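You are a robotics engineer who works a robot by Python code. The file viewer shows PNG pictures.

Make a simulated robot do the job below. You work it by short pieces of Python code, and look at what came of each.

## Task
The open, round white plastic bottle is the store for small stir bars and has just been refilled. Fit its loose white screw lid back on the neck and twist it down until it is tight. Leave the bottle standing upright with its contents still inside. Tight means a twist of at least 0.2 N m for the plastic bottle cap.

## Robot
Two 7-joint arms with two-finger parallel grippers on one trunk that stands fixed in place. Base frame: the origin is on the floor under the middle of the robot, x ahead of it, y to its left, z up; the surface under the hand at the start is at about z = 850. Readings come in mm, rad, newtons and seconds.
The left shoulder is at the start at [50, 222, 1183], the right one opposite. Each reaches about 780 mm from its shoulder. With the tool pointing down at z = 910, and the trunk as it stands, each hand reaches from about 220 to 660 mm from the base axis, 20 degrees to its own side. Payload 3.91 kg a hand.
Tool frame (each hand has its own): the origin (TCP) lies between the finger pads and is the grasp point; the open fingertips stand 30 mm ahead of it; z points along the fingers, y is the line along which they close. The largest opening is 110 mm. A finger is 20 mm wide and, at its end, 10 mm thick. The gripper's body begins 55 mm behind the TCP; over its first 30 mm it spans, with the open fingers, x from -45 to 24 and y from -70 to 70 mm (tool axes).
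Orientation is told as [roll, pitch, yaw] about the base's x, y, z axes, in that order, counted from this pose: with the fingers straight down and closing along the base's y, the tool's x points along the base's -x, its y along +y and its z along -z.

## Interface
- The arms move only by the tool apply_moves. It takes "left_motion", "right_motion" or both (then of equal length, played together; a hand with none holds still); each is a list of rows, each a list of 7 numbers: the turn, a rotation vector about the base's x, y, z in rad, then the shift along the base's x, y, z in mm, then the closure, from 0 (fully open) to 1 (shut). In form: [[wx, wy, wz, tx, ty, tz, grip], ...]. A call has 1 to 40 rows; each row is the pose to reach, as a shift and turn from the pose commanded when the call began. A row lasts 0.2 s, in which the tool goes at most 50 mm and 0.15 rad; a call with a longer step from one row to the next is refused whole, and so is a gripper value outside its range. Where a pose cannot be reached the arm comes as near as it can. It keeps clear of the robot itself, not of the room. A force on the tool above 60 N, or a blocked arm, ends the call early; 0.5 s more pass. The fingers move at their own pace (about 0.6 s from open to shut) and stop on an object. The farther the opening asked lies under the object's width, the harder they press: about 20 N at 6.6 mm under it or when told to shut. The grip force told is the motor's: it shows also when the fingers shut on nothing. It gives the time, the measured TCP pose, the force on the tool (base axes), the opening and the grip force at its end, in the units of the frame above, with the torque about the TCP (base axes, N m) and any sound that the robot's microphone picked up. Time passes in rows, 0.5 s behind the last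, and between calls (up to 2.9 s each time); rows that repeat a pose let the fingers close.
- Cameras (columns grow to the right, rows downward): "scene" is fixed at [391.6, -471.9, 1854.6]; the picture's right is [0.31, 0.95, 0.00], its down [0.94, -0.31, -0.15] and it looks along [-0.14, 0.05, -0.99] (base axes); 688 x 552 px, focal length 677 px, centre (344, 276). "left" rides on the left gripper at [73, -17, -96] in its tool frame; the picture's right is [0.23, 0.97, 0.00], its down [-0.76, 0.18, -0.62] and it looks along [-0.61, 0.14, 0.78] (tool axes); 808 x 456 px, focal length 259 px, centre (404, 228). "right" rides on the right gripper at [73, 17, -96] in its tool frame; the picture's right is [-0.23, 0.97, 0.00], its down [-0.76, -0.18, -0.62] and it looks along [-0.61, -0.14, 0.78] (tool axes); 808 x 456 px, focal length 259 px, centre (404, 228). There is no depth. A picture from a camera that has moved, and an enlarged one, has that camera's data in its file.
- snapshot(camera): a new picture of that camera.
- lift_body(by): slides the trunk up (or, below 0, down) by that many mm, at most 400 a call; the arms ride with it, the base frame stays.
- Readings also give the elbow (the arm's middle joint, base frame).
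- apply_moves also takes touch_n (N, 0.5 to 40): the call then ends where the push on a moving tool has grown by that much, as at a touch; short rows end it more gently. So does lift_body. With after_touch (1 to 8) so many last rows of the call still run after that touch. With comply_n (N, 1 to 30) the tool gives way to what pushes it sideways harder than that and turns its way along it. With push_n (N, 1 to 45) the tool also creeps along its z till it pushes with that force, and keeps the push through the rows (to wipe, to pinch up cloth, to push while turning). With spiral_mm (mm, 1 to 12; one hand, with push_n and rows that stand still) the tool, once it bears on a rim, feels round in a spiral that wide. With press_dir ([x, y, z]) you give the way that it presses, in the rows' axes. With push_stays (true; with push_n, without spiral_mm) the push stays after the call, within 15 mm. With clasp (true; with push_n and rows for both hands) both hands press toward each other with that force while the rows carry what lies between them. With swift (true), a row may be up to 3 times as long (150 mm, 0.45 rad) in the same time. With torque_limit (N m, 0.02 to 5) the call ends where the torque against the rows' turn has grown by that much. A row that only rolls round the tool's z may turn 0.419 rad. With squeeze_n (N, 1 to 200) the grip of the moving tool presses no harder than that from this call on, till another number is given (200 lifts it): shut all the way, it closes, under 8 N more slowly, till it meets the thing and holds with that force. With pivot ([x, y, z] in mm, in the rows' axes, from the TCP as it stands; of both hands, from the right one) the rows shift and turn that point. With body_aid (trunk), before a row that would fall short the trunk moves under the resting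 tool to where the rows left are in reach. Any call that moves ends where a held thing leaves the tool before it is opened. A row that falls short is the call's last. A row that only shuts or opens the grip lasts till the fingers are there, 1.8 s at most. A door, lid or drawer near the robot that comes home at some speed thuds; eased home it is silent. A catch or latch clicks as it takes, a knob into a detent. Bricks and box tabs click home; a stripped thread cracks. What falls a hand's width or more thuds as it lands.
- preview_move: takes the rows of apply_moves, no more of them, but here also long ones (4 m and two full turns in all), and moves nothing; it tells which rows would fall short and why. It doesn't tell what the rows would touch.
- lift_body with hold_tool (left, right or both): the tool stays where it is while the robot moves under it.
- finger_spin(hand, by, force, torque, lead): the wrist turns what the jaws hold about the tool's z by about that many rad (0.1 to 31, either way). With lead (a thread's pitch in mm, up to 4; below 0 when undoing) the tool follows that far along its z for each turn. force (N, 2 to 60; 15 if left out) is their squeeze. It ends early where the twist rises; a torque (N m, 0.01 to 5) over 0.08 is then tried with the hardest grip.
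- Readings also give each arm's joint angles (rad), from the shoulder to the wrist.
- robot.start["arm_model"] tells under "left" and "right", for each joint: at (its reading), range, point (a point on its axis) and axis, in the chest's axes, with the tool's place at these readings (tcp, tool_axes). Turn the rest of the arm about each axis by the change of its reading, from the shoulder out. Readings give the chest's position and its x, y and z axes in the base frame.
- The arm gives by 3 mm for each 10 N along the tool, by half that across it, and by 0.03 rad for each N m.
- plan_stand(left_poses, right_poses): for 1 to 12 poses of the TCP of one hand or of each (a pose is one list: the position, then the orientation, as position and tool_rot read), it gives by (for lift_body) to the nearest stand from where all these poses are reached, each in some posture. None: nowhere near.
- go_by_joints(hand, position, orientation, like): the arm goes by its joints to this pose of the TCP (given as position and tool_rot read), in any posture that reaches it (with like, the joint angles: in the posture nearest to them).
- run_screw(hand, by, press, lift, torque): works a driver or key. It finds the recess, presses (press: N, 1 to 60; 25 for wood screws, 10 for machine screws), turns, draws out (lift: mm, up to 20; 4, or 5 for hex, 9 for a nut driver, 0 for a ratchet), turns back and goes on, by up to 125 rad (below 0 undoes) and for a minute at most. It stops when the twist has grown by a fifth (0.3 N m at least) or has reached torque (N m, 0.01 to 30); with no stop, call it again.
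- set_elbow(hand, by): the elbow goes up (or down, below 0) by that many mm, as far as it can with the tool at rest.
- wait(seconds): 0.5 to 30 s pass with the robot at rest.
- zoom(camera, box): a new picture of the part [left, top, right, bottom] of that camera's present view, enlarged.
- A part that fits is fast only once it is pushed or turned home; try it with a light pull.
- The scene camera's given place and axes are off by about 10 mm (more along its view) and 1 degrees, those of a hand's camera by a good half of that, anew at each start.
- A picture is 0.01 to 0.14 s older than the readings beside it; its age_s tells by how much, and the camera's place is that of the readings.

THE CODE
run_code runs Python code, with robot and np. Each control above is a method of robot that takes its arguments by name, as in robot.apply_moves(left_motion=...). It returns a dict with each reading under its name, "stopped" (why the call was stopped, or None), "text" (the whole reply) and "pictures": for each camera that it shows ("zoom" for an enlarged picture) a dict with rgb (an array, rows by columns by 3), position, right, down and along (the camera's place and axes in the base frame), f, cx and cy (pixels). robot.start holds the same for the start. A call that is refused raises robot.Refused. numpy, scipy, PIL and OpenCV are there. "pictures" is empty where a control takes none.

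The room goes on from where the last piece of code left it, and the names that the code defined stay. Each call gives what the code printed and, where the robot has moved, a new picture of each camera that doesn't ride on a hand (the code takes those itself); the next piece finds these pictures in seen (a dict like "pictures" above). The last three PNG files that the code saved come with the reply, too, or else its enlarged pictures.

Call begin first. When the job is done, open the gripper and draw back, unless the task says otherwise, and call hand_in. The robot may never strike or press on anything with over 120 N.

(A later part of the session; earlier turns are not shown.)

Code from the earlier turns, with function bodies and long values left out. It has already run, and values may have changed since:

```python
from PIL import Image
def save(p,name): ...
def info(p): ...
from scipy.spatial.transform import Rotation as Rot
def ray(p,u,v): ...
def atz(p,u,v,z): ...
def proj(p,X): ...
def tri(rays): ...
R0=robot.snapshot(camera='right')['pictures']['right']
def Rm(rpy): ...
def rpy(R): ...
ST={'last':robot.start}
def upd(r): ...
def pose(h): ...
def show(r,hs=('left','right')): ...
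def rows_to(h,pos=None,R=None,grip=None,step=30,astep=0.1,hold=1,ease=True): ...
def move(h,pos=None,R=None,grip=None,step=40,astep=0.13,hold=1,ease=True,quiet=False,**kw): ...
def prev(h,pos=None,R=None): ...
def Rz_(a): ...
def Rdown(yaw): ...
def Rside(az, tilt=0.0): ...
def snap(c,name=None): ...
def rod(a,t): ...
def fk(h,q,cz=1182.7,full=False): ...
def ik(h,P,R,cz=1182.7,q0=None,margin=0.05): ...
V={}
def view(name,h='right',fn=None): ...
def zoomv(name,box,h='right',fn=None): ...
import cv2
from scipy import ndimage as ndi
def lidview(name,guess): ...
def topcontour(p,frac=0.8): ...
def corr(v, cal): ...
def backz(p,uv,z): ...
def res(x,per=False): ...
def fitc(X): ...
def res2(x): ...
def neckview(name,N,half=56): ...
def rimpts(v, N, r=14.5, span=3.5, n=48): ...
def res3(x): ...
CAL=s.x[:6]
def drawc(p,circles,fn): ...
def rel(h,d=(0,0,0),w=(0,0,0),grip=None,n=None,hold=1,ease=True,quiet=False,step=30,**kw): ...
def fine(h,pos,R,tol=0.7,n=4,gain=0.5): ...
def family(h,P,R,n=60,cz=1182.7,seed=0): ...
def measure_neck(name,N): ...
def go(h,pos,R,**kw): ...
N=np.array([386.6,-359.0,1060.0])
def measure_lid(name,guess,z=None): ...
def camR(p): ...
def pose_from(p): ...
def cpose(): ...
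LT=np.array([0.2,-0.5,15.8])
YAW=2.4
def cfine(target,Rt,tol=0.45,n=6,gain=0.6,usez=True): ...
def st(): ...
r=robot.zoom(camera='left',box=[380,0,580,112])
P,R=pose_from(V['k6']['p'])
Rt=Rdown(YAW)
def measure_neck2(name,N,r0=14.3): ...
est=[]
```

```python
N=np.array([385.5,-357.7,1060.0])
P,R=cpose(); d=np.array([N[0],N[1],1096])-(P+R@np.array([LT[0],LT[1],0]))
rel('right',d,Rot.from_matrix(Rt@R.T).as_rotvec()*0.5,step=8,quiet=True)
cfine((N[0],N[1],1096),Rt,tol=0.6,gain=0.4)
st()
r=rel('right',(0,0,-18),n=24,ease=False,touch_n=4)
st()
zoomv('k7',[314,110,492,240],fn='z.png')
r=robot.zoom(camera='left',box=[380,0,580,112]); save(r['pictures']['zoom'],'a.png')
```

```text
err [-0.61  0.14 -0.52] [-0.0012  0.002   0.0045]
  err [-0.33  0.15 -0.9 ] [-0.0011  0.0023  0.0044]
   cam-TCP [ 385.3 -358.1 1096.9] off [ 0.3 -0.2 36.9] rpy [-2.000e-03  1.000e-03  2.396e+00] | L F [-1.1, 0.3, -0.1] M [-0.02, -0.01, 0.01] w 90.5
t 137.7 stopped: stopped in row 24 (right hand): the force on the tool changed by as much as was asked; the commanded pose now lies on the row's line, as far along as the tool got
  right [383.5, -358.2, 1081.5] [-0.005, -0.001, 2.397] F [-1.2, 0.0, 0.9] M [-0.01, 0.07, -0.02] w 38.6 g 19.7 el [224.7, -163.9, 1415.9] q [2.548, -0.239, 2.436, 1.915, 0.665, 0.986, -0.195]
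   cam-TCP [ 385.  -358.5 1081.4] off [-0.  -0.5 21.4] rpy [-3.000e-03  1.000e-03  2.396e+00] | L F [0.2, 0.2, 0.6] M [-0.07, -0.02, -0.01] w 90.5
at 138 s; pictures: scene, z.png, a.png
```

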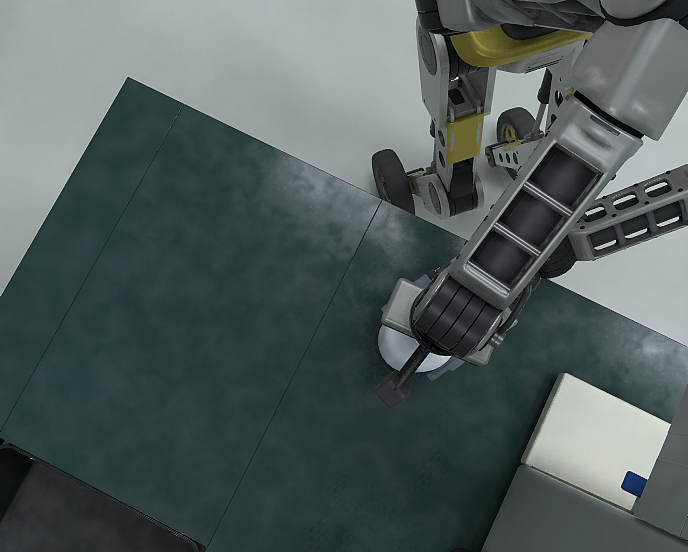

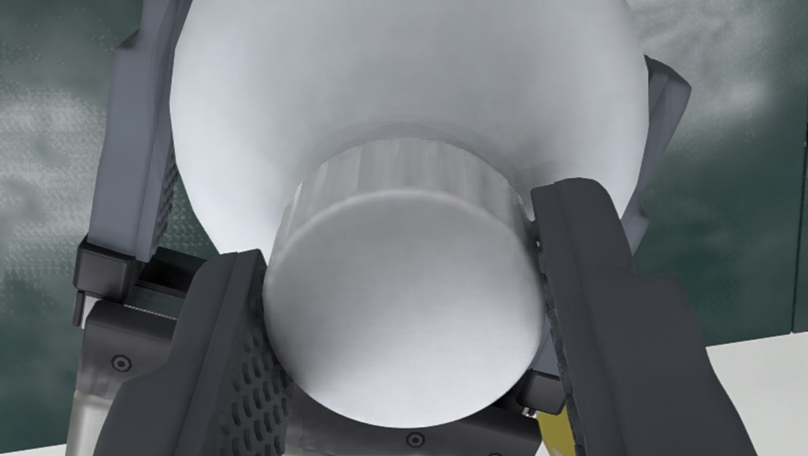

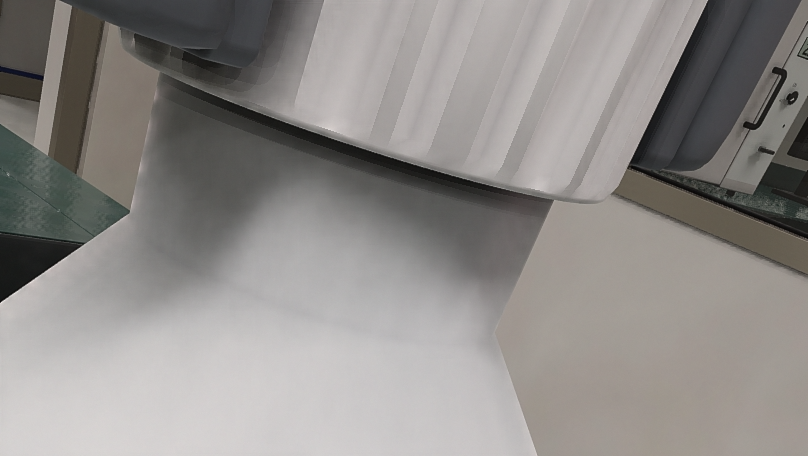

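```python
def lz(fn):
    r=robot.zoom(camera='left',box=[380,0,580,112]); save(r['pictures']['zoom'],fn); return r['pictures']['zoom']
LZ0=np.asarray(Image.open('a.png')).copy()
r=rel('right',w=(0,0,-1.0),n=12,ease=False,hold=2,push_n=4,torque_limit=0.15); st(); lz('a.png')
if not r['stopped']:
    r=rel('right',w=(0,0,-1.0),n=12,ease=False,hold=2,push_n=4,torque_limit=0.15); st(); lz('b.png')
print(r['text'])
```

```text
t 140.6 stopped: None
  right [383.2, -356.5, 1080.3] [0.0, -0.002, 1.399] F [1.0, 1.0, 4.4] M [-0.05, -0.06, 0.06] w 38.6 g 20.9 el [253.5, -124.7, 1381.0] q [2.386, -0.384, 2.236, 1.909, 0.895, 1.138, 0.634]
   cam-TCP [ 385.1 -359.1 1080.3] off [ 0.1 -1.7 20.3] rpy [-0.002  0.     1.397] | L F [0.5, -0.1, -0.1] M [-0.02, 0.02, -0.06] w 90.5
t 141.5 stopped: stopped in row 3 (right hand): the arm was blocked (upper arm on the robot's body); the commanded pose is now the measured one
  right [384.5, -355.6, 1080.5] [-0.004, -0.004, 1.343] F [0.9, -0.4, -0.2] M [-0.03, 0.04, 0.03] w 38.6 g 19.3 el [253.1, -120.5, 1381.6] q [2.382, -0.391, 2.227, 1.915, 0.908, 1.143, 0.679]
   cam-TCP [ 383.9 -357.7 1080.3] off [-1.2 -0.3 20.3] rpy [-0.003 -0.003  1.342] | L F [-0.2, 0.2, -1.1] M [-0.04, -0.02, 0.02] w 90.5
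time_s: 141.5
left_position: [382.0, -349.1, 972.5]
left_tool_rot: [0.004, 1.47, 1.844]
left_ft_force: [-0.2, 0.2, -1.1]
left_moment: [-0.04, -0.02, 0.02]
left_gripper_width: 90.5
left_grasp_force: 19.0
left_joint angles: [1.274, -0.354, -1.951, 1.126, -0.911, -0.361, -0.744]
left_elbow: [309.5, 100.6, 1097.4]
right_position: [384.5, -355.6, 1080.5]
right_tool_rot: [-0.004, -0.004, 1.343]
right_ft_force: [0.9, -0.4, -0.2]
right_moment: [-0.03, 0.04, 0.03]
right_gripper_width: 38.6
right_grasp_force: 19.3
right_joint angles: [2.382, -0.391, 2.227, 1.915, 0.908, 1.143, 0.679]
right_elbow: [253.1, -120.5, 1381.6]
right joints allow a turn about the tool's z of: [0.0, -4.014]
the right upper arm leant on something, up to 47 N
trunk travel left (down, up): [-426.0, 57.0]
chest position: [0.6, -0.2, 1183.1]
chest axes: [[1.0, 0.0, 0.0], [0.0, 1.0, 0.0], [0.0, 0.0, 1.0]]
hardest press of base, trunk or arm so far: 41 N
stops so far: 1
stopped in row 3 (right hand): the arm was blocked (upper arm on the robot's body); the commanded pose is now the measured one
at 142 s; hardest press of base, trunk or arm so far: 41 N; pictures: scene, a.png, b.png
```

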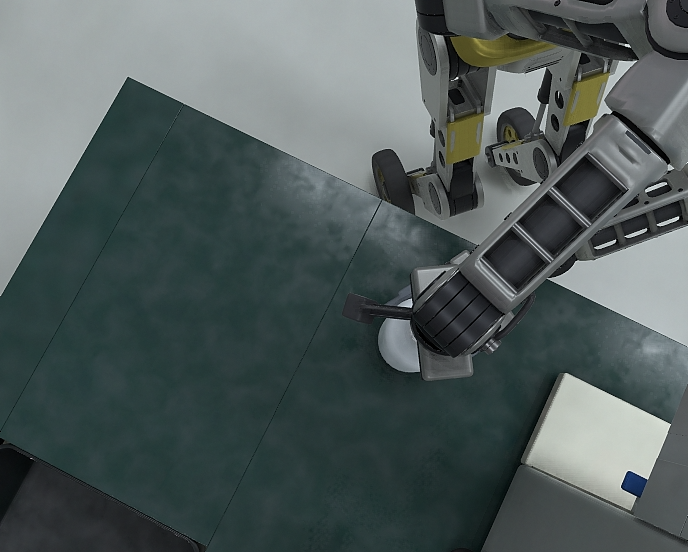

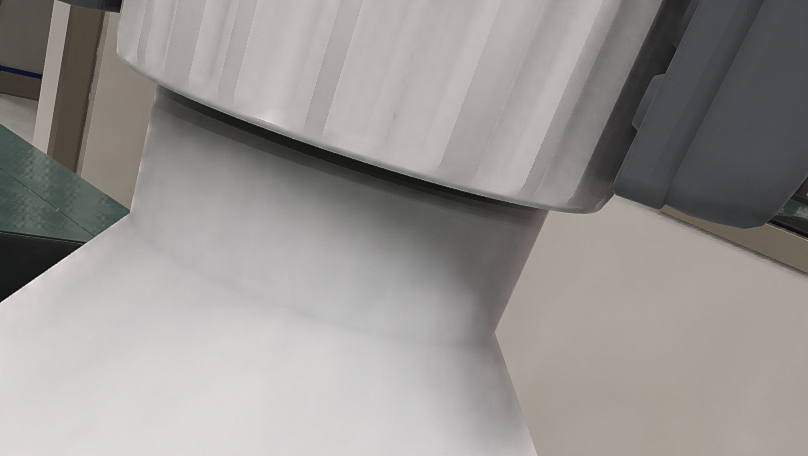

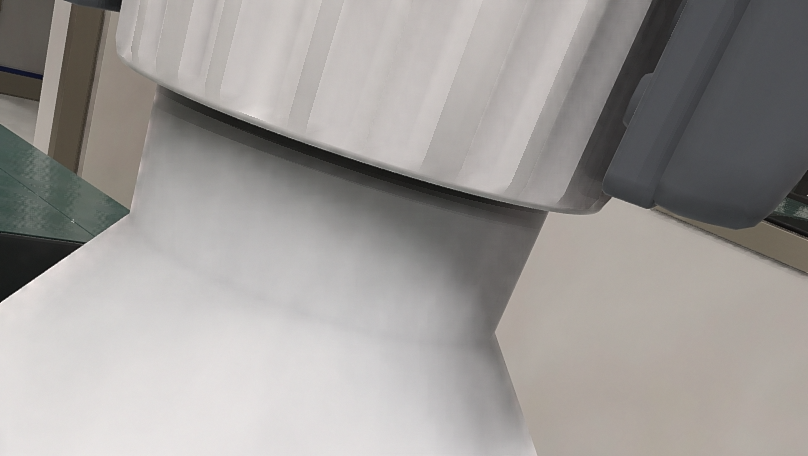

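```python
r=rel('right',grip=0.5,hold=3); print([l for l in r['text'].split('\n') if 'lean' in l or 'press' in l or 'allow' in l])
r=upd(robot.set_elbow(hand='right',by=30)); show(r,('right',)); print([l for l in r['text'].split('\n') if 'lean' in l or 'press' in l or 'allow' in l or 'elbow' in l])
st(); lz('a.png'); view('q0',fn='b.png')
```

```text
t 142.7 stopped: None
  right [384.5, -355.4, 1080.4] [-0.002, -0.004, 1.344] F [-0.5, 0.2, 0.2] M [-0.02, 0.01, 0.0] w 54.5 g 0.1 el [254.9, -126.5, 1376.3] q [2.382, -0.389, 2.227, 1.915, 0.908, 1.143, 0.677]
["right joints allow a turn about the tool's z of: [0.0, -4.014]", 'the right upper arm leant on something, up to 32 N', 'hardest press of base, trunk or arm so far: 41 N']
t 143.5 stopped: None
  right [384.4, -355.8, 1080.6] [-0.004, -0.004, 1.343] F [-0.1, -0.7, 0.1] M [0.02, 0.02, 0.0] w 54.5 g 0.0 el [230.8, -154.0, 1410.1] q [2.515, -0.276, 2.395, 1.915, 0.724, 1.018, 0.813]
['left_elbow: [309.5, 100.6, 1097.4]', 'right_elbow: [230.8, -154.0, 1410.1]', 'the right upper arm leant on something, up to 18 N', 'hardest press of base, trunk or arm so far: 41 N']
   cam-TCP [ 383.7 -357.9 1080.5] off [-1.3 -0.5 20.5] rpy [-0.003 -0.004  1.342] | L F [-0.2, -0.4, 0.1] M [-0.01, 0.02, 0.01] w 90.5
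at 144 s; hardest press of base, trunk or arm so far: 41 N; pictures: scene, a.png, b.png
```

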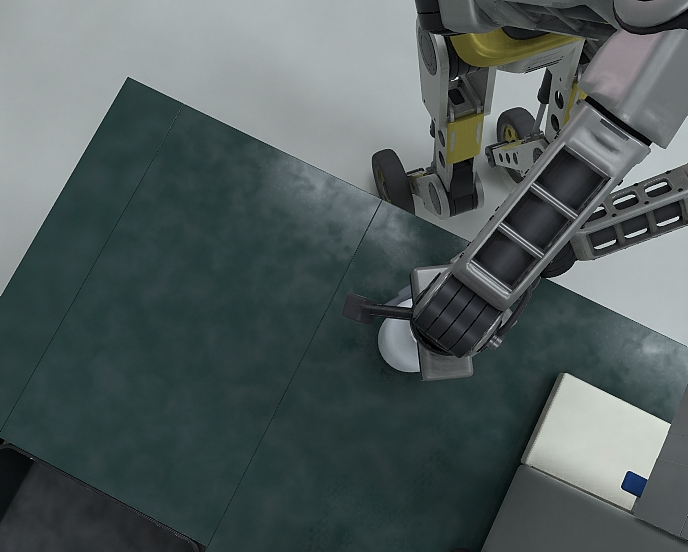

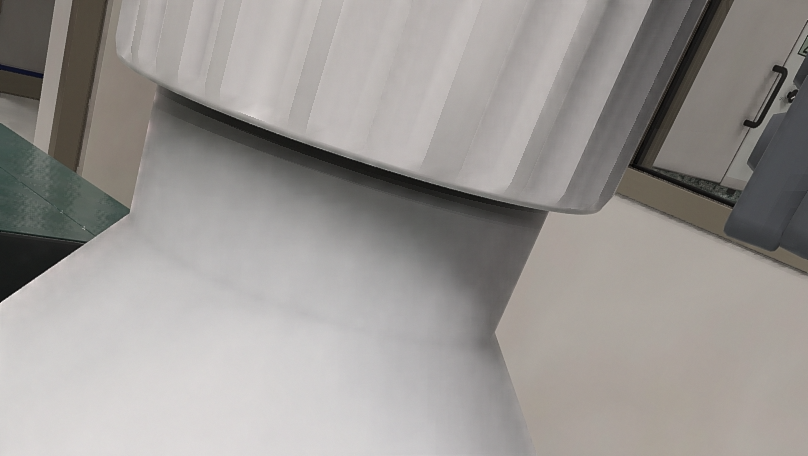

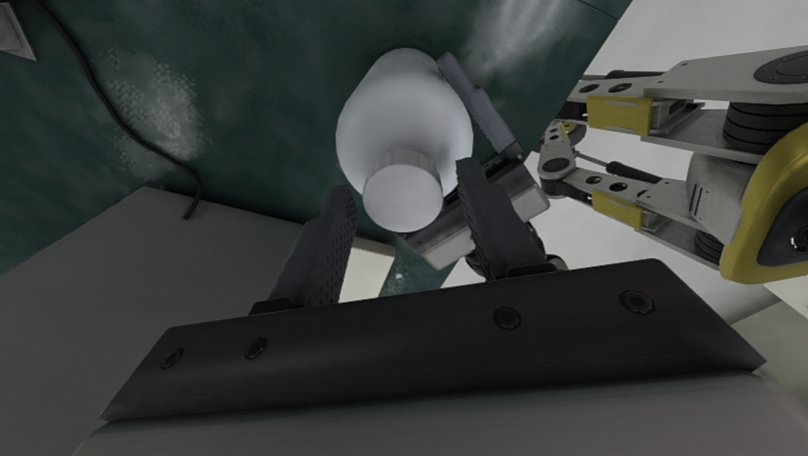

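```python
r=upd(robot.wait(seconds=0.5)); print([l for l in r['text'].split('\n') if 'lean' in l or 'allow' in l])
T=np.array([350,-650,1150.])
qa,e,a=ik('right',T,Rdown(0),q0=[2.1,0.3,1.85,0.85,0.94,1.65,2.0]); print('start',qa.round(2),e)
fam=family('right',T,Rdown(0),n=80)
def simpath(h,qa,qb,n=10):
    Pa=fk(h,qa)[0];Pb=fk(h,qb)[0]; dev=0;zmin=1e9;emin=1e9
    for s in np.linspace(0,1,n+1):
        P,R,pts=fk(h,qa+(qb-qa)*s,full=True); dev=max(dev,np.linalg.norm(P-(Pa+(Pb-Pa)*s))); zmin=min(zmin,P[2]); emin=min(emin,pts[3][2])
    return round(dev),round(zmin),round(emin)
for q,el in fam:
    if el[1]<-400: print(q.round(2),el.round(),simpath('right',qa,q))
print(); o=family('right',(385,-358,1080),Rdown(1.3),n=50)
print(); o=family('right',(472,-533,1080),Rdown(0),n=50)
```

```text
[]
start [2.17 0.47 1.74 0.89 0.88 1.58 1.82] 0.0001546465449779862
[-0.9   1.81  1.29  0.89  1.45 -1.96 -0.49] [ 123. -507. 1234.]
[ 2.24  1.33 -1.85  0.89  1.45 -1.96 -0.49] [ 123. -507. 1234.]
[ 2.24  1.33 -1.85  0.89 -1.7   1.96  2.65] [ 123. -507. 1234.]
[-0.66  1.84  0.92  0.89  1.59 -1.89 -0.48] [ 117. -505. 1250.]
[ 2.51  1.3  -2.28  0.89  1.61 -1.88 -0.48] [ 117. -504. 1252.]
[ 2.64  1.26 -2.52  0.89 -1.42  1.82  2.65] [ 114. -501. 1266.]
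[-0.48  1.89  0.59  0.89  1.75 -1.81 -0.49] [ 114. -501. 1268.]
[-0.47  1.9   0.56  0.89 -1.38  1.8   2.65] [ 113. -500. 1270.]
[-0.36  2.01  0.21  0.89 -1.14  1.69  2.61] [ 113. -490. 1297.]
[-0.35  2.03  0.15  0.89  2.04 -1.67 -0.54] [ 114. -488. 1302.]
[-0.34  2.13 -0.08  0.89 -0.87  1.58  2.54] [ 121. -475. 1325.]
[-0.36  2.2  -0.22  0.89  2.42 -1.53 -0.65] [ 129. -465. 1338.]
[-0.38  2.26 -0.33  0.89 -0.59  1.49  2.44] [ 137. -455. 1347.]
[-0.44  2.35 -0.49  0.89  2.76 -1.44 -0.79] [ 152. -441. 1358.]
[-0.46  2.38 -0.55  0.89 -0.3   1.43  2.32] [ 159. -435. 1361.]
[ 2.64  0.72  2.51  0.89 -0.19  1.42  2.27] [ 168. -427. 1364.]
[-0.61  2.52 -0.83  0.89  0.1   1.41  2.14] [ 194. -409. 1366.]
[2.47 0.58 2.21 0.89 0.25 1.42 2.07] [ 208. -400. 1363.]
[ 2.39  0.54  2.07  0.89 -2.7  -1.45 -1.15] [ 226. -390. 1356.]
[1.74 0.53 1.11 0.89 1.7  1.96 1.71] [ 293. -388. 1234.]
[ 1.79  0.51  1.19  0.89 -1.55 -1.9  -1.43] [ 293. -383. 1246.]
[2.28 0.5  1.91 0.89 0.66 1.51 1.9 ] [ 246. -381. 1343.]
[1.9  0.48 1.34 0.89 1.39 1.81 1.72] [ 290. -377. 1269.]
[ 1.99  0.47  1.48  0.89 -1.93 -1.72 -1.4 ] [ 284. -374. 1290.]
[2.03 0.46 1.54 0.89 1.14 1.69 1.75] [ 280. -373. 1297.]
[ 2.64  1.26 -2.52  0.89 -1.42  1.82  2.65] [ 114. -501. 1266.] (622, 1150, 1266)
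[-0.47  1.9   0.56  0.89 -1.38  1.8   2.65] [ 113. -500. 1270.] (391, 1098, 1126)
[ 2.24  1.33 -1.85  0.89 -1.7   1.96  2.65] [ 123. -507. 1234.] (558, 1150, 1234)
[-0.35  2.03  0.15  0.89  2.04 -1.67 -0.54] [ 114. -488. 1302.] (436, 1094, 1143)
[-0.48  1.89  0.59  0.89  1.75 -1.81 -0.49] [ 114. -501. 1268.] (422, 1083, 1125)
[-0.9   1.81  1.29  0.89  1.45 -1.96 -0.49] [ 123. -507. 1234.] (435, 1029, 1098)
[ 2.64  0.72  2.51  0.89 -0.19  1.42  2.27] [ 168. -427. 1364.] (26, 1133, 1324)
[-0.36  2.01  0.21  0.89 -1.14  1.69  2.61] [ 113. -490. 1297.] (411, 1106, 1142)
[-0.34  2.13 -0.08  0.89 -0.87  1.58  2.54] [ 121. -475. 1325.] (432, 1109, 1149)
[-0.36  2.2  -0.22  0.89  2.42 -1.53 -0.65] [ 129. -465. 1338.] (454, 1099, 1152)
[ 2.24  1.33 -1.85  0.89  1.45 -1.96 -0.49] [ 123. -507. 1234.] (606, 1150, 1234)
[-0.61  2.52 -0.83  0.89  0.1   1.41  2.14] [ 194. -409. 1366.] (467, 1112, 1162)
[ 2.51  1.3  -2.28  0.89  1.61 -1.88 -0.48] [ 117. -504. 1252.] (656, 1150, 1252)
[-0.66  1.84  0.92  0.89  1.59 -1.89 -0.48] [ 117. -505. 1250.] (422, 1059, 1111)
[-0.44  2.35 -0.49  0.89  2.76 -1.44 -0.79] [ 152. -441. 1358.] (465, 1101, 1157)
[-0.38  2.26 -0.33  0.89 -0.59  1.49  2.44] [ 137. -455. 1347.] (449, 1111, 1154)
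[-0.46  2.38 -0.55  0.89 -0.3   1.43  2.32] [ 159. -435. 1361.] (461, 1111, 1158)

[ 1.89  1.31 -1.65  1.91 -1.41  1.76  2.45] [ 143. -504. 1212.]
[-1.1   1.84  1.32  1.91  1.76 -1.72 -0.69] [ 140. -504. 1223.]
[ 1.6   1.3  -1.31  1.91  1.68 -1.84 -0.68] [ 149. -504. 1191.]
[ 1.26  1.25 -0.9   1.91 -1.54  1.96  2.47] [ 158. -499. 1161.]
[ 1.26  1.25 -0.9   1.91  1.6  -1.96 -0.67] [ 158. -499. 1161.]
[-0.69  1.91  0.82  1.91 -1.29  1.58  2.41] [ 133. -498. 1262.]
[ 2.51  1.21 -2.4   1.91  1.87 -1.55 -0.74] [ 131. -496. 1269.]
[ 2.6   1.17 -2.52  1.91 -1.23  1.5   2.39] [ 129. -492. 1283.]
[-0.43  2.06  0.45  1.91 -1.16  1.41  2.35] [ 127. -482. 1308.]
[-0.28  2.52 -0.02  1.91 -0.71  1.02  2.05] [ 135. -397. 1409.]
[ 2.6  -0.17  2.52  1.91 -2.6  -0.93 -2.14] [ 216. -184. 1427.]
[ 2.42 -0.35  2.28  1.91 -2.3  -1.1  -2.38] [ 247. -134. 1389.]
[ 2.42 -0.35  2.28  1.91  0.85  1.1   0.77] [ 247. -134. 1389.]

[ 1.63  1.12 -1.32  1.01  1.43 -1.84 -0.12] [ 198. -481. 1196.]
[ 2.13  1.07 -2.21  1.01  1.86 -1.6  -0.13] [ 189. -475. 1256.]
[ 1.4   1.06 -0.9   1.01  1.2  -1.96 -0.15] [ 208. -475. 1168.]
[-0.89  2.13  0.69  1.01  2.01 -1.52 -0.16] [ 191. -468. 1276.]
[-0.84  2.17  0.54  1.01 -1.04  1.47  2.95] [ 193. -462. 1288.]
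[-0.77  2.27  0.29  1.01 -0.84  1.39  2.89] [ 199. -447. 1310.]
[-0.76  2.27  0.28  1.01  2.32 -1.38 -0.26] [ 200. -446. 1311.]
[-0.74  2.38  0.05  1.01  2.54 -1.3  -0.35] [ 211. -426. 1330.]
[-0.74  2.42 -0.01  1.01 -0.53  1.29  2.76] [ 214. -420. 1334.]
[2.27 0.38 2.52 1.01 0.27 1.24 2.37] [ 268. -343. 1346.]
[ 2.2   0.3   2.35  1.01 -2.65 -1.28 -0.87] [ 284. -324. 1337.]
[2.13 0.24 2.2  1.01 0.68 1.33 2.19] [ 298. -309. 1324.]
[1.52 0.18 1.14 1.01 1.85 1.92 2.01] [ 340. -294. 1178.]
[1.99 0.17 1.94 1.01 0.99 1.45 2.08] [ 318. -290. 1294.]
[ 1.64  0.14  1.35  1.01 -1.52 -1.79 -1.16] [ 341. -283. 1208.]
[ 1.86  0.13  1.71  1.01 -1.91 -1.57 -1.13] [ 331. -281. 1263.]
[1.69 0.13 1.43 1.01 1.53 1.74 1.98] [ 340. -281. 1221.]
at 144 s; hardest press of base, trunk or arm so far: 41 N; pictures: scene
```

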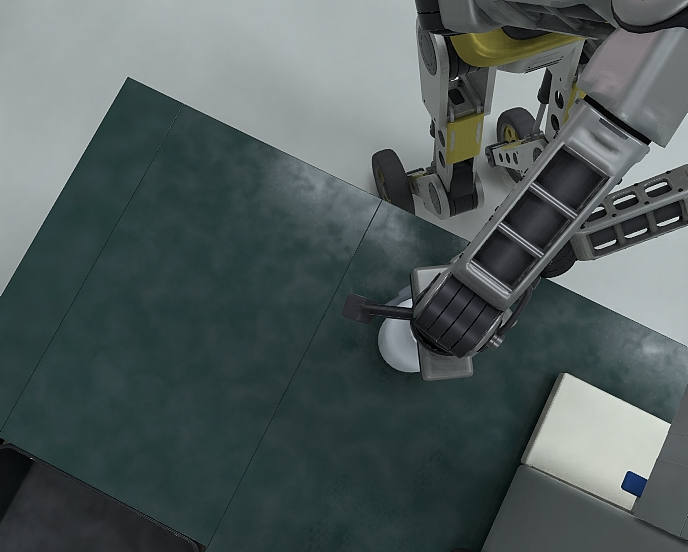

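```python
def warn(r): 
    l=[l for l in r['text'].split('\n') if 'lean' in l or 'sound' in l or 'allow' in l or 'short' in l]
    if l: print('   ',l)
P,R=pose('right')
warn(go('right',P+[0,0,45],R,step=15))
warn(go('right',(400,-450,1160),R,hold=0))
warn(go('right',(270,-660,1170),Rdown(0.6)))
qA=np.array(ST['last']['right_joint angles'])
qB=np.array([1.9,1.15,1.7,0.2,1.2,0.15,0.6])
qC=np.array([1.9,1.3,-1.6,0.2,1.5,-0.15,0.6])
qD,e,a=ik('right',np.array([270,-620,1130.]),Rdown(0.6),q0=[1.9,1.4,-1.6,1.2,1.55,-1.8,-0.3]); print(qD.round(2),e,a)
for q1,q2 in ((qA,qB),(qB,qC),(qC,qD)):
    print(simpath('right',q1,q2),[fk('right',q1+(q2-q1)*s)[0].round().tolist() for s in (0,.25,.5,.75,1)])
view('far',fn='a.png')
```

```text
t 145.4 stopped: None
  right [383.6, -356.4, 1126.2] [-0.004, -0.004, 1.343] F [0.7, 0.4, -0.3] M [0.03, -0.03, 0.02] w 54.5 g 0.2 el [217.1, -145.5, 1419.1] q [2.573, -0.312, 2.337, 1.857, 0.675, 1.152, 0.846]
    ["right joints allow a turn about the tool's z of: [0.349, -4.014]"]
t 146.6 stopped: None
  right [401.0, -451.3, 1159.3] [-0.002, -0.004, 1.343] F [-0.7, -0.4, 1.3] M [0.0, 0.01, 0.0] w 54.5 g 0.1 el [237.9, -223.1, 1415.6] q [2.499, -0.056, 2.201, 1.531, 0.565, 1.285, 0.803]
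    ["right joints allow a turn about the tool's z of: [2.443, -4.014]"]
t 148.9 stopped: None
  right [269.5, -659.7, 1170.9] [-0.004, 0.003, 0.6] F [0.9, -0.3, -0.2] M [-0.02, 0.02, -0.03] w 54.5 g 0.1 el [213.5, -379.3, 1379.0] q [2.47, 0.48, 1.805, 1.103, 0.553, 1.436, 1.134]
    ["right joints allow a turn about the tool's z of: [2.094, -4.538]"]
[ 1.14  1.74 -0.76  1.39  1.58 -1.96 -0.92] 0.00499655262667523 3.2448745195739525e-05
(66, 1151, 1214) [[270.0, -660.0, 1169.0], [289.0, -769.0, 1151.0], [294.0, -862.0, 1157.0], [288.0, -928.0, 1181.0], [272.0, -962.0, 1216.0]]
(131, 1216, 1214) [[272.0, -962.0, 1216.0], [230.0, -967.0, 1300.0], [262.0, -948.0, 1356.0], [320.0, -933.0, 1335.0], [338.0, -938.0, 1249.0]]
(115, 1107, 1189) [[338.0, -938.0, 1249.0], [391.0, -877.0, 1162.0], [393.0, -788.0, 1117.0], [348.0, -697.0, 1108.0], [270.0, -620.0, 1130.0]]
at 149 s; hardest press of base, trunk or arm so far: 41 N; pictures: scene, a.png
```

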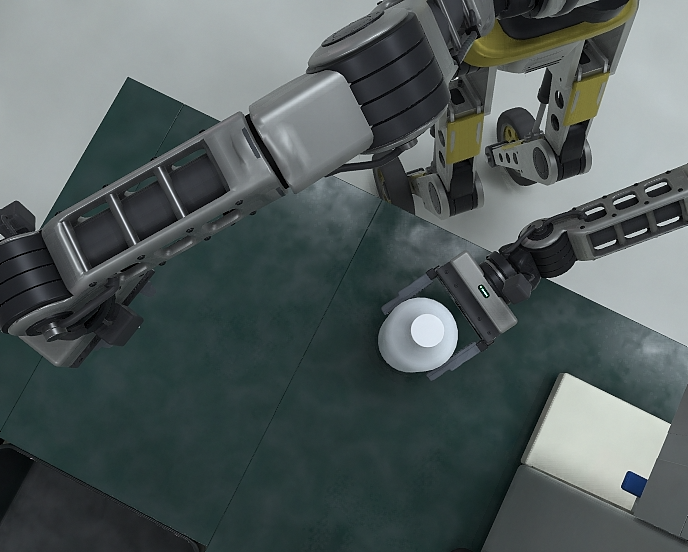

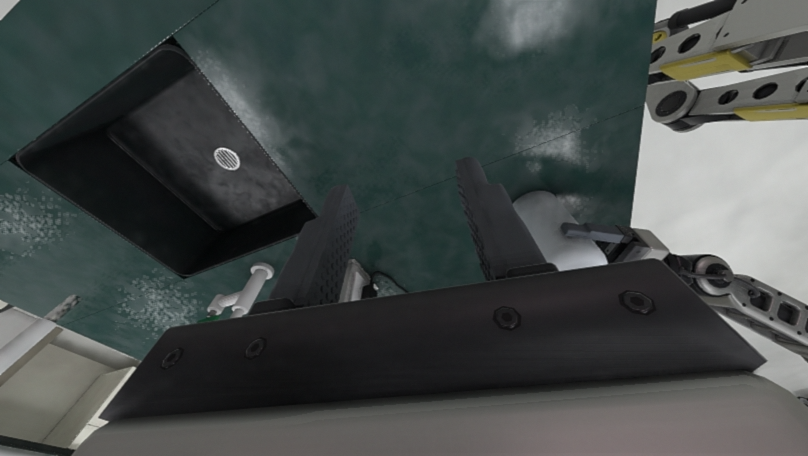

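```python
print(tri([ray(R0,157,312),ray(corr(V['n'],CAL),108,315),ray(corr(V['far'],CAL),78,298)]))
print(tri([ray(R0,108,385),ray(corr(V['n'],CAL),8,420)]))
warn(go('right',(250,-640,1170),Rdown(-1.2)))
view('far2',fn='a.png')
```

```text
(array([ 609.48339888, -973.18774852, 1065.16627566]), [2.8664373360725546, 1.499467799054953, 1.5185488818261585])
(array([ 622.30306605, -979.63414137, 1184.48890454]), [7.830401199905302, 7.830401199905464])
t 153.4 stopped: None
  right [249.6, -639.1, 1169.4] [0.004, 0.002, -1.2] F [0.1, -0.4, -0.4] M [0.02, -0.01, 0.0] w 54.5 g 0.1 el [258.9, -351.8, 1355.3] q [2.251, 0.38, 1.532, 1.272, 0.906, 1.552, 2.684]
    ["right joints allow a turn about the tool's z of: [0.349, -6.283]"]
at 153 s; hardest press of base, trunk or arm so far: 41 N; pictures: scene, a.png
```

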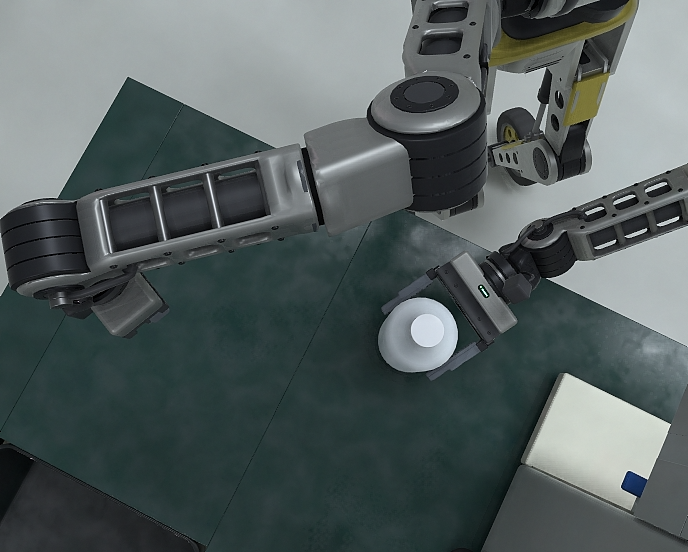

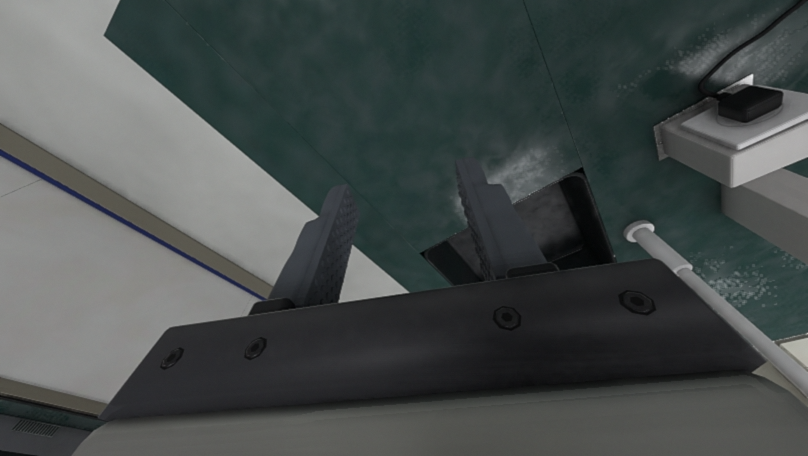

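```python
def gj(q):
    P,R=fk('right',np.array(q),cz=ST['last']['chest position'][2])
    r=upd(robot.go_by_joints(hand='right',position=[float(x) for x in P],orientation=[float(x) for x in rpy(R)],like=[float(x) for x in q])); show(r,('right',)); warn(r); return r
qA=np.array(ST['last']['right_joint angles'])
qB=np.array([1.9,1.2,1.6,0.3,1.2,0.3,1.2])
qC=np.array([1.9,1.45,-1.5,0.2,1.5,-0.3,0.6])
for q1,q2 in ((qA,qB),(qB,qC)):
    print(simpath('right',q1,q2),[fk('right',q1+(q2-q1)*s)[0].round().tolist() for s in (0,.25,.5,.75,1)])
r=gj(qB); print(r['text'][-300:])
```

```text
(57, 1135, 1211) [[250.0, -639.0, 1168.0], [245.0, -752.0, 1144.0], [233.0, -850.0, 1135.0], [214.0, -926.0, 1144.0], [185.0, -975.0, 1169.0]]
(174, 1169, 1202) [[185.0, -975.0, 1169.0], [136.0, -982.0, 1290.0], [182.0, -966.0, 1353.0], [246.0, -960.0, 1311.0], [241.0, -968.0, 1196.0]]
t 155.6 stopped: None
  right [185.8, -974.1, 1169.1] [-1.263, 0.375, 0.179] F [0.5, 0.2, -0.1] M [-0.03, -0.01, -0.01] w 54.5 g 0.1 el [134.0, -508.4, 1217.0] q [1.899, 1.204, 1.616, 0.293, 1.166, 0.298, 1.216]
.204, 1.616, 0.293, 1.166, 0.298, 1.216]
right_elbow: [134.0, -508.4, 1217.0]
trunk travel left (down, up): [-426.0, 57.0]
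chest position: [0.0, 0.1, 1184.6]
chest axes: [[1.0, 0.0, 0.0001], [0.0, 1.0, 0.0001], [-0.0001, -0.0001, 1.0]]
hardest press of base, trunk or arm so far: 41 N
stops so far: 1
at 156 s; hardest press of base, trunk or arm so far: 41 N; pictures: scene
```

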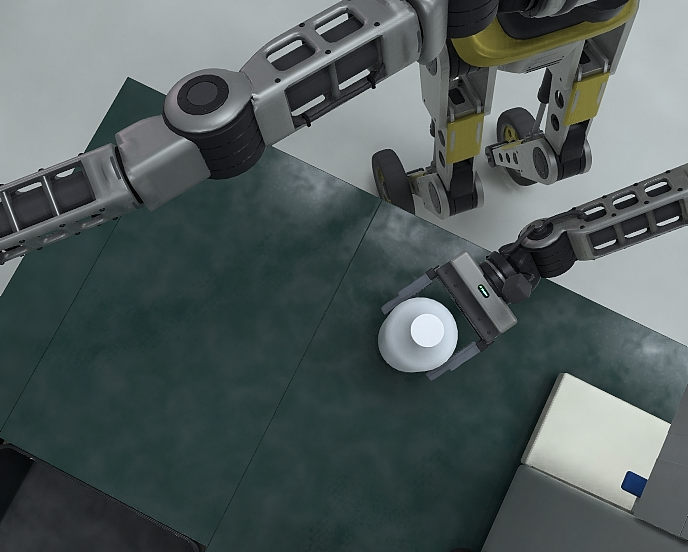

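```python
r=gj((qB+qC)/2+np.array([0,0,0,0,0,-0.15,0]))
r=gj(qC)
qC2=np.array(ST['last']['right_joint angles'])
qD,e,a=ik('right',np.array([290,-600,1140.]),Rdown(0.3),q0=[2.3,1.45,-2.0,1.35,1.65,-1.8,-0.3]); print(qD.round(2),e,a)
print(simpath('right',qC2,qD),[fk('right',qC2+(qD-qC2)*s)[0].round().tolist() for s in (0,.25,.5,.75,1)])
```

```text
t 158.7 stopped: None
  right [211.1, -959.7, 1358.2] [2.15, 0.935, -2.364] F [-0.5, -0.6, 0.5] M [-0.01, 0.01, 0.01] w 54.5 g 0.0 el [113.8, -509.5, 1226.8] q [1.901, 1.309, 0.161, 0.251, 1.246, -0.159, 0.892]
t 161.8 stopped: None
  right [239.8, -968.6, 1197.6] [1.36, -0.646, -2.621] F [0.2, 0.2, 0.5] M [-0.01, -0.01, 0.03] w 54.5 g 0.1 el [100.1, -518.5, 1200.5] q [1.426, 1.463, -0.754, 0.253, 1.183, -0.321, 0.639]
[ 0.82  1.72 -0.45  1.41  1.62 -1.96 -0.54] 0.011012237944600987 6.376626141540037e-05
(87, 1140, 1190) [[240.0, -968.0, 1187.0], [308.0, -906.0, 1183.0], [348.0, -809.0, 1170.0], [342.0, -699.0, 1151.0], [290.0, -600.0, 1140.0]]
at 162 s; hardest press of base, trunk or arm so far: 41 N; pictures: scene
```

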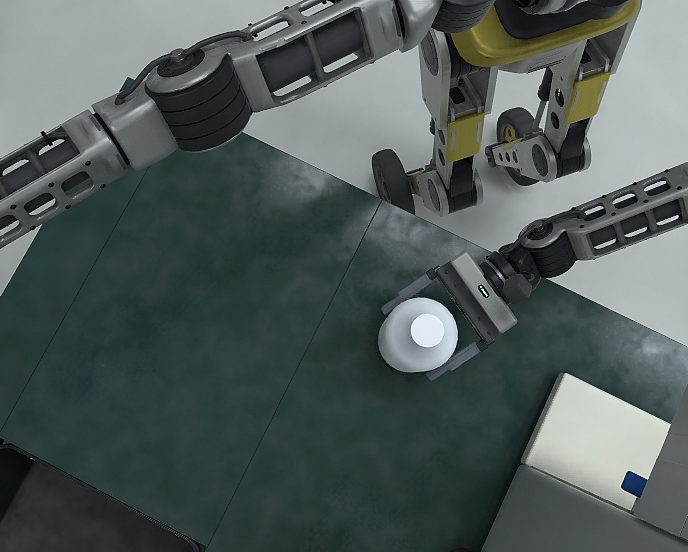

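```python
qD,e,a=ik('right',np.array([400,-540,1120.]),Rdown(0.5),q0=[2.0,1.25,-1.9,1.3,1.7,-1.7,-0.3]); print(qD.round(2),e,a)
print(simpath('right',qC2,qD),[fk('right',qC2+(qD-qC2)*s)[0].round().tolist() for s in np.linspace(0,1,7)])
qM=(qC2+qD)/2; qM[1]+=0.15; 
print(simpath('right',qC2,qM),[fk('right',qC2+(qM-qC2)*s)[0].round().tolist() for s in np.linspace(0,1,5)])
print(simpath('right',qM,qD),[fk('right',qM+(qD-qM)*s)[0].round().tolist() for s in np.linspace(0,1,5)])
```

```text
[ 2.14  1.34 -1.85  1.31  1.62 -1.87 -0.55] 0.0002034929024735902 1.0124284096687106e-06
(124, 1120, 1191) [[240.0, -968.0, 1187.0], [327.0, -918.0, 1190.0], [398.0, -848.0, 1184.0], [442.0, -764.0, 1170.0], [456.0, -679.0, 1152.0], [440.0, -601.0, 1133.0], [400.0, -540.0, 1120.0]]
(27, 1153, 1191) [[240.0, -968.0, 1187.0], [280.0, -942.0, 1191.0], [315.0, -907.0, 1186.0], [342.0, -864.0, 1173.0], [359.0, -815.0, 1153.0]]
(45, 1120, 1193) [[359.0, -815.0, 1153.0], [402.0, -739.0, 1140.0], [422.0, -664.0, 1130.0], [420.0, -596.0, 1122.0], [400.0, -540.0, 1120.0]]
at 162 s; hardest press of base, trunk or arm so far: 41 N; pictures: none, as the robot has not moved
```

```python
r=gj(qM); r=gj(qD)
for yaw in (2.4,1.3,0,-1):
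    print(yaw); prev('right',(385,-358,1120),Rdown(yaw))
view('far3',fn='a.png')
```

```text
t 163.4 stopped: None
  right [358.0, -814.8, 1163.4] [0.286, -0.792, -1.009] F [0.3, 0.1, -0.4] M [0.0, -0.02, -0.01] w 54.5 g 0.0 el [69.3, -517.1, 1203.8] q [1.278, 1.564, -0.813, 0.799, 1.407, -1.08, 0.051]
t 165.5 stopped: None
  right [402.0, -539.1, 1135.9] [0.0, 0.003, 0.501] F [0.1, 0.1, 1.3] M [0.02, -0.03, 0.04] w 54.5 g 0.1 el [134.2, -505.6, 1222.4] q [1.7, 1.349, -1.319, 1.316, 1.499, -1.948, -0.546]
2.4
every row is in reach
1.3
every row is in reach
0
every row is in reach
-1
every row is in reach
at 166 s; hardest press of base, trunk or arm so far: 41 N; pictures: scene, a.png
```

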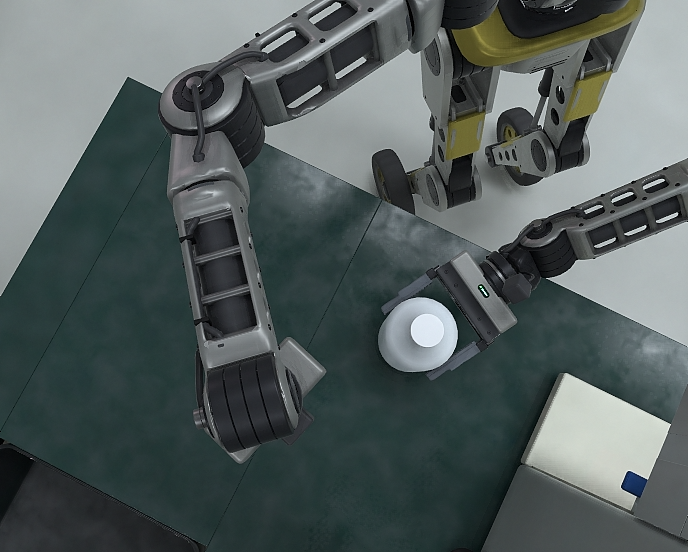

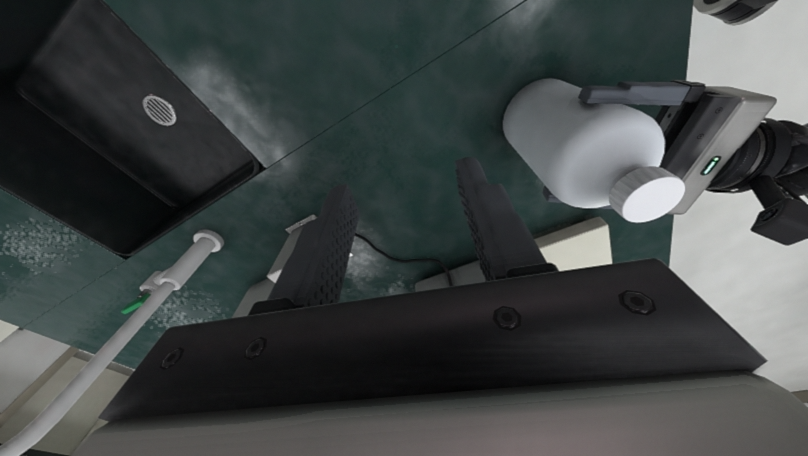

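```python
show(ST['last']); print(ST['last']['chest position'])
YAW=2.0; Rt=Rdown(YAW)
warn(go('right',(385,-420,1125),Rdown(1.4),hold=0))
warn(go('right',(385,-358,1115),Rt,hold=2))
print(ST['last']['chest position']); show(ST['last'],('left',))
C=np.array([385.,-358,1064.6])
C=measure_lid('r0',C); drawc(corr(V['r0'],CAL),[(C,19.15,(255,0,0))],'z.png'); lz('a.png')
```

```text
t 165.5 stopped: None
  left [381.9, -349.2, 972.6] [0.02, 1.469, 1.858] F [0.0, 0.2, 0.3] M [-0.05, 0.01, 0.0] w 90.5 g 18.9 el [299.9, 100.0, 1097.8] q [1.189, -0.358, -1.93, 1.065, -1.052, -0.335, -0.688]
  right [402.0, -539.1, 1135.9] [0.0, 0.003, 0.501] F [0.1, 0.1, 1.3] M [0.02, -0.03, 0.04] w 54.5 g 0.1 el [134.2, -505.6, 1222.4] q [1.7, 1.349, -1.319, 1.316, 1.499, -1.948, -0.546]
[-0.4, -0.4, 1204.8]
t 168.2 stopped: None
  right [382.7, -422.0, 1122.1] [0.005, -0.001, 1.396] F [-0.4, -0.6, 0.3] M [-0.01, 0.03, -0.01] w 54.5 g 0.0 el [129.3, -509.1, 1217.1] q [1.62, 1.372, -1.269, 1.763, 1.655, -1.916, -0.991]
    ["right joints allow a turn about the tool's z of: [3.84, -1.92]"]
t 170.1 stopped: None
  right [386.5, -356.4, 1117.5] [-0.002, -0.002, 2.002] F [0.0, 0.4, 0.9] M [-0.01, -0.02, 0.0] w 54.5 g 0.0 el [152.2, -504.2, 1212.3] q [1.581, 1.278, -1.239, 1.888, 1.686, -1.892, -1.37]
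    ["right joints allow a turn about the tool's z of: [4.363, -1.571]"]
[-0.4, -0.4, 1204.8]
t 170.1 stopped: None
  left [382.1, -349.1, 972.6] [0.013, 1.469, 1.855] F [0.0, 0.1, -0.3] M [-0.01, 0.01, -0.04] w 90.5 g 19.2 el [299.9, 100.0, 1097.8] q [1.189, -0.358, -1.93, 1.065, -1.051, -0.335, -0.689]
r0 [ 387.25 -368.39] 25.7 4.16 in tool [11.31  4.43 52.87]
at 170 s; hardest press of base, trunk or arm so far: 41 N; pictures: scene, z.png, a.png
```

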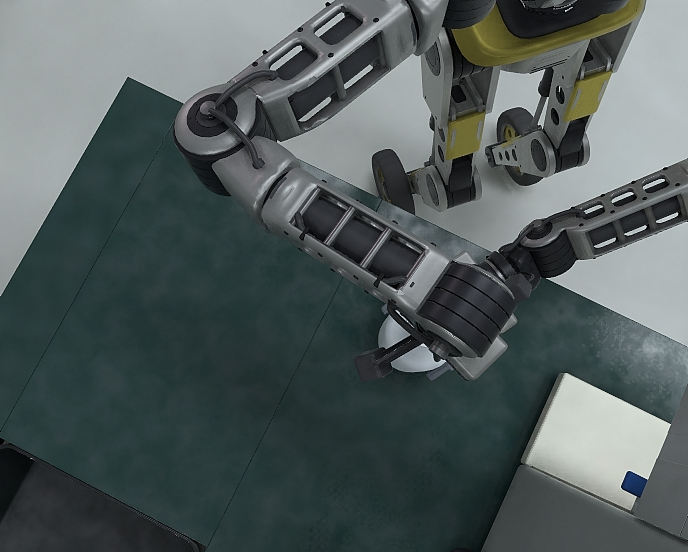

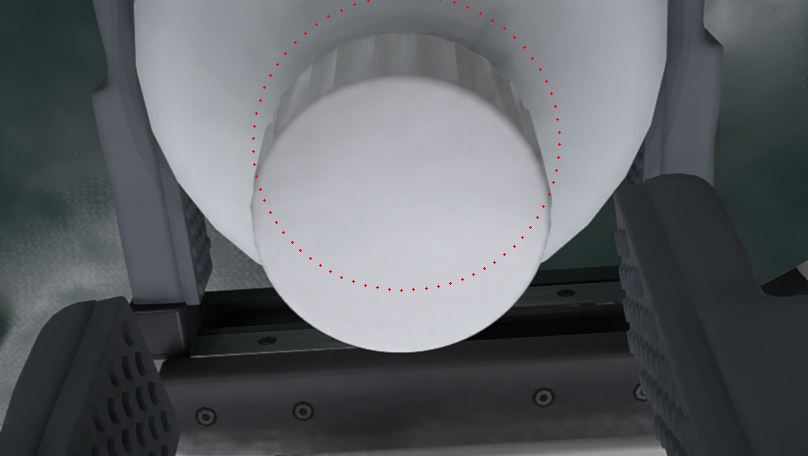

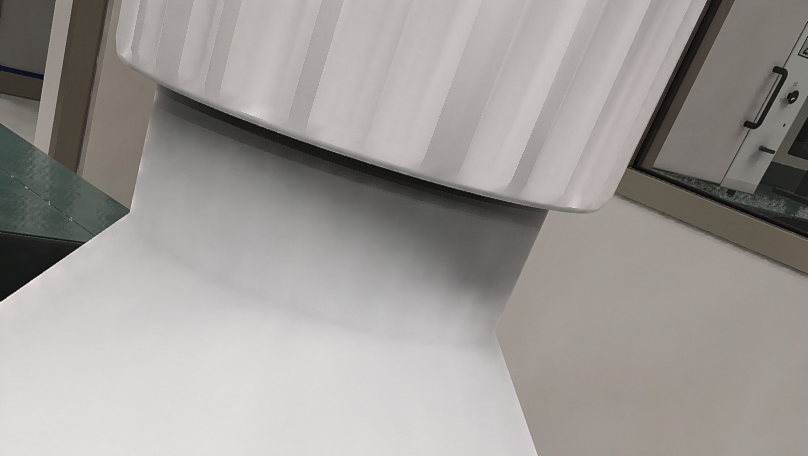

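```python
def lid_edge(name,C,r0=19.15,take=True,fn=None):
    if take:
        P,R=pose('right'); p=snap('right'); uv=proj(corr(dict(p=p,pose=(P,R)),CAL),C)
        zoomv(name,[uv[0]-98,uv[1]-58,uv[0]+98,uv[1]+52])
    p=corr(V[name],CAL); g=cv2.GaussianBlur(np.asarray(p['rgb']).astype(np.float32).mean(2),(0,0),1.2); Xs=[]
    for a in np.linspace(0,2*np.pi,72,endpoint=False):
        rs=np.linspace(r0-4,r0+4,121); W=np.array(C)+np.c_[rs*np.cos(a),rs*np.sin(a),0*rs]
        uv=np.array([proj(p,w) for w in W])
        I=ndi.map_coordinates(g,[uv[:,1]-0.5,uv[:,0]-0.5],order=1,mode='nearest'); d=np.gradient(ndi.gaussian_filter1d(I,2))
        Xs.append(W[np.argmin(d),:2])
    X=np.array(Xs); best=None
    for dx in np.arange(-4,4.01,0.1):
        for dy in np.arange(-4,4.01,0.1):
            e=np.abs(np.linalg.norm(X-(C[:2]+[dx,dy]),axis=1)-r0); sc=np.exp(-(e/0.3)**2).sum()
            if best is None or sc>best[0]: best=(sc,dx,dy)
    c=np.r_[C[:2]+best[1:],C[2]]; P,R=pose_from(V[name]['p'])
    print(name,c.round(2),'score',round(best[0],1),'hand',P.round(1),'in tool',(R.T@(c-P)).round(1))
    if fn: drawc(p,[(c,r0,(255,0,0))],fn)
    return c
C=lid_edge('r0',np.array([385.,-358,1064.6]),take=False)
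P,R=cpose(); rel('right',np.array([C[0],C[1],1090])-(P+R@np.array([LT[0],LT[1],0])),step=8)
C=lid_edge('r1',C)
cfine((C[0],C[1],1080.5),Rt,tol=0.6,gain=0.6,n=1)
cfine((C[0],C[1],1080.5),Rt,tol=0.6,gain=0.5,n=4)
C=lid_edge('r2',C,fn='z.png'); lz('a.png'); show(ST['last'],('right',))
```

```text
r0 [ 385.9 -358.6 1064.6] score 43.8 hand [ 388.3 -359.1 1116.6] in tool [-1.3  2.1 52. ]
t 171.6 stopped: None
  right [383.1, -355.6, 1089.4] [-0.002, -0.002, 2.0] F [0.5, 0.8, -0.3] M [0.0, 0.01, -0.02] w 54.5 g 0.2 el [150.5, -503.8, 1208.4] q [1.524, 1.309, -1.26, 1.93, 1.656, -1.82, -1.368]
r1 [ 385.9 -357.7 1064.6] score 35.8 hand [ 385.1 -358.2 1090.6] in tool [-0.  -0.9 26. ]
  err [  0.29   0.43 -10.13] [-0.0015  0.0004  0.0021]
  err [ 1.42  0.08 -3.54] [-0.0033  0.0015  0.0001]
  err [ 1.54 -0.86 -1.86] [-0.0034  0.001   0.002 ]
  err [ 0.83  0.53 -0.66] [-0.0019  0.0006 -0.0084]
  err [-1.16  0.38  0.38] [-0.0032  0.0025  0.0014]
r2 [ 387.1 -356.4 1064.6] score 39.7 hand [ 387.4 -356.8 1081.2] in tool [-0.5  0.1 16.6]
t 174.2 stopped: None
  right [383.4, -357.4, 1081.7] [-0.002, -0.001, 2.001] F [-0.1, 0.2, 0.2] M [0.0, 0.01, -0.02] w 54.5 g 0.1 el [144.7, -503.1, 1205.5] q [1.503, 1.311, -1.267, 1.932, 1.641, -1.796, -1.374]
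at 174 s; hardest press of base, trunk or arm so far: 41 N; pictures: scene, z.png, a.png
```

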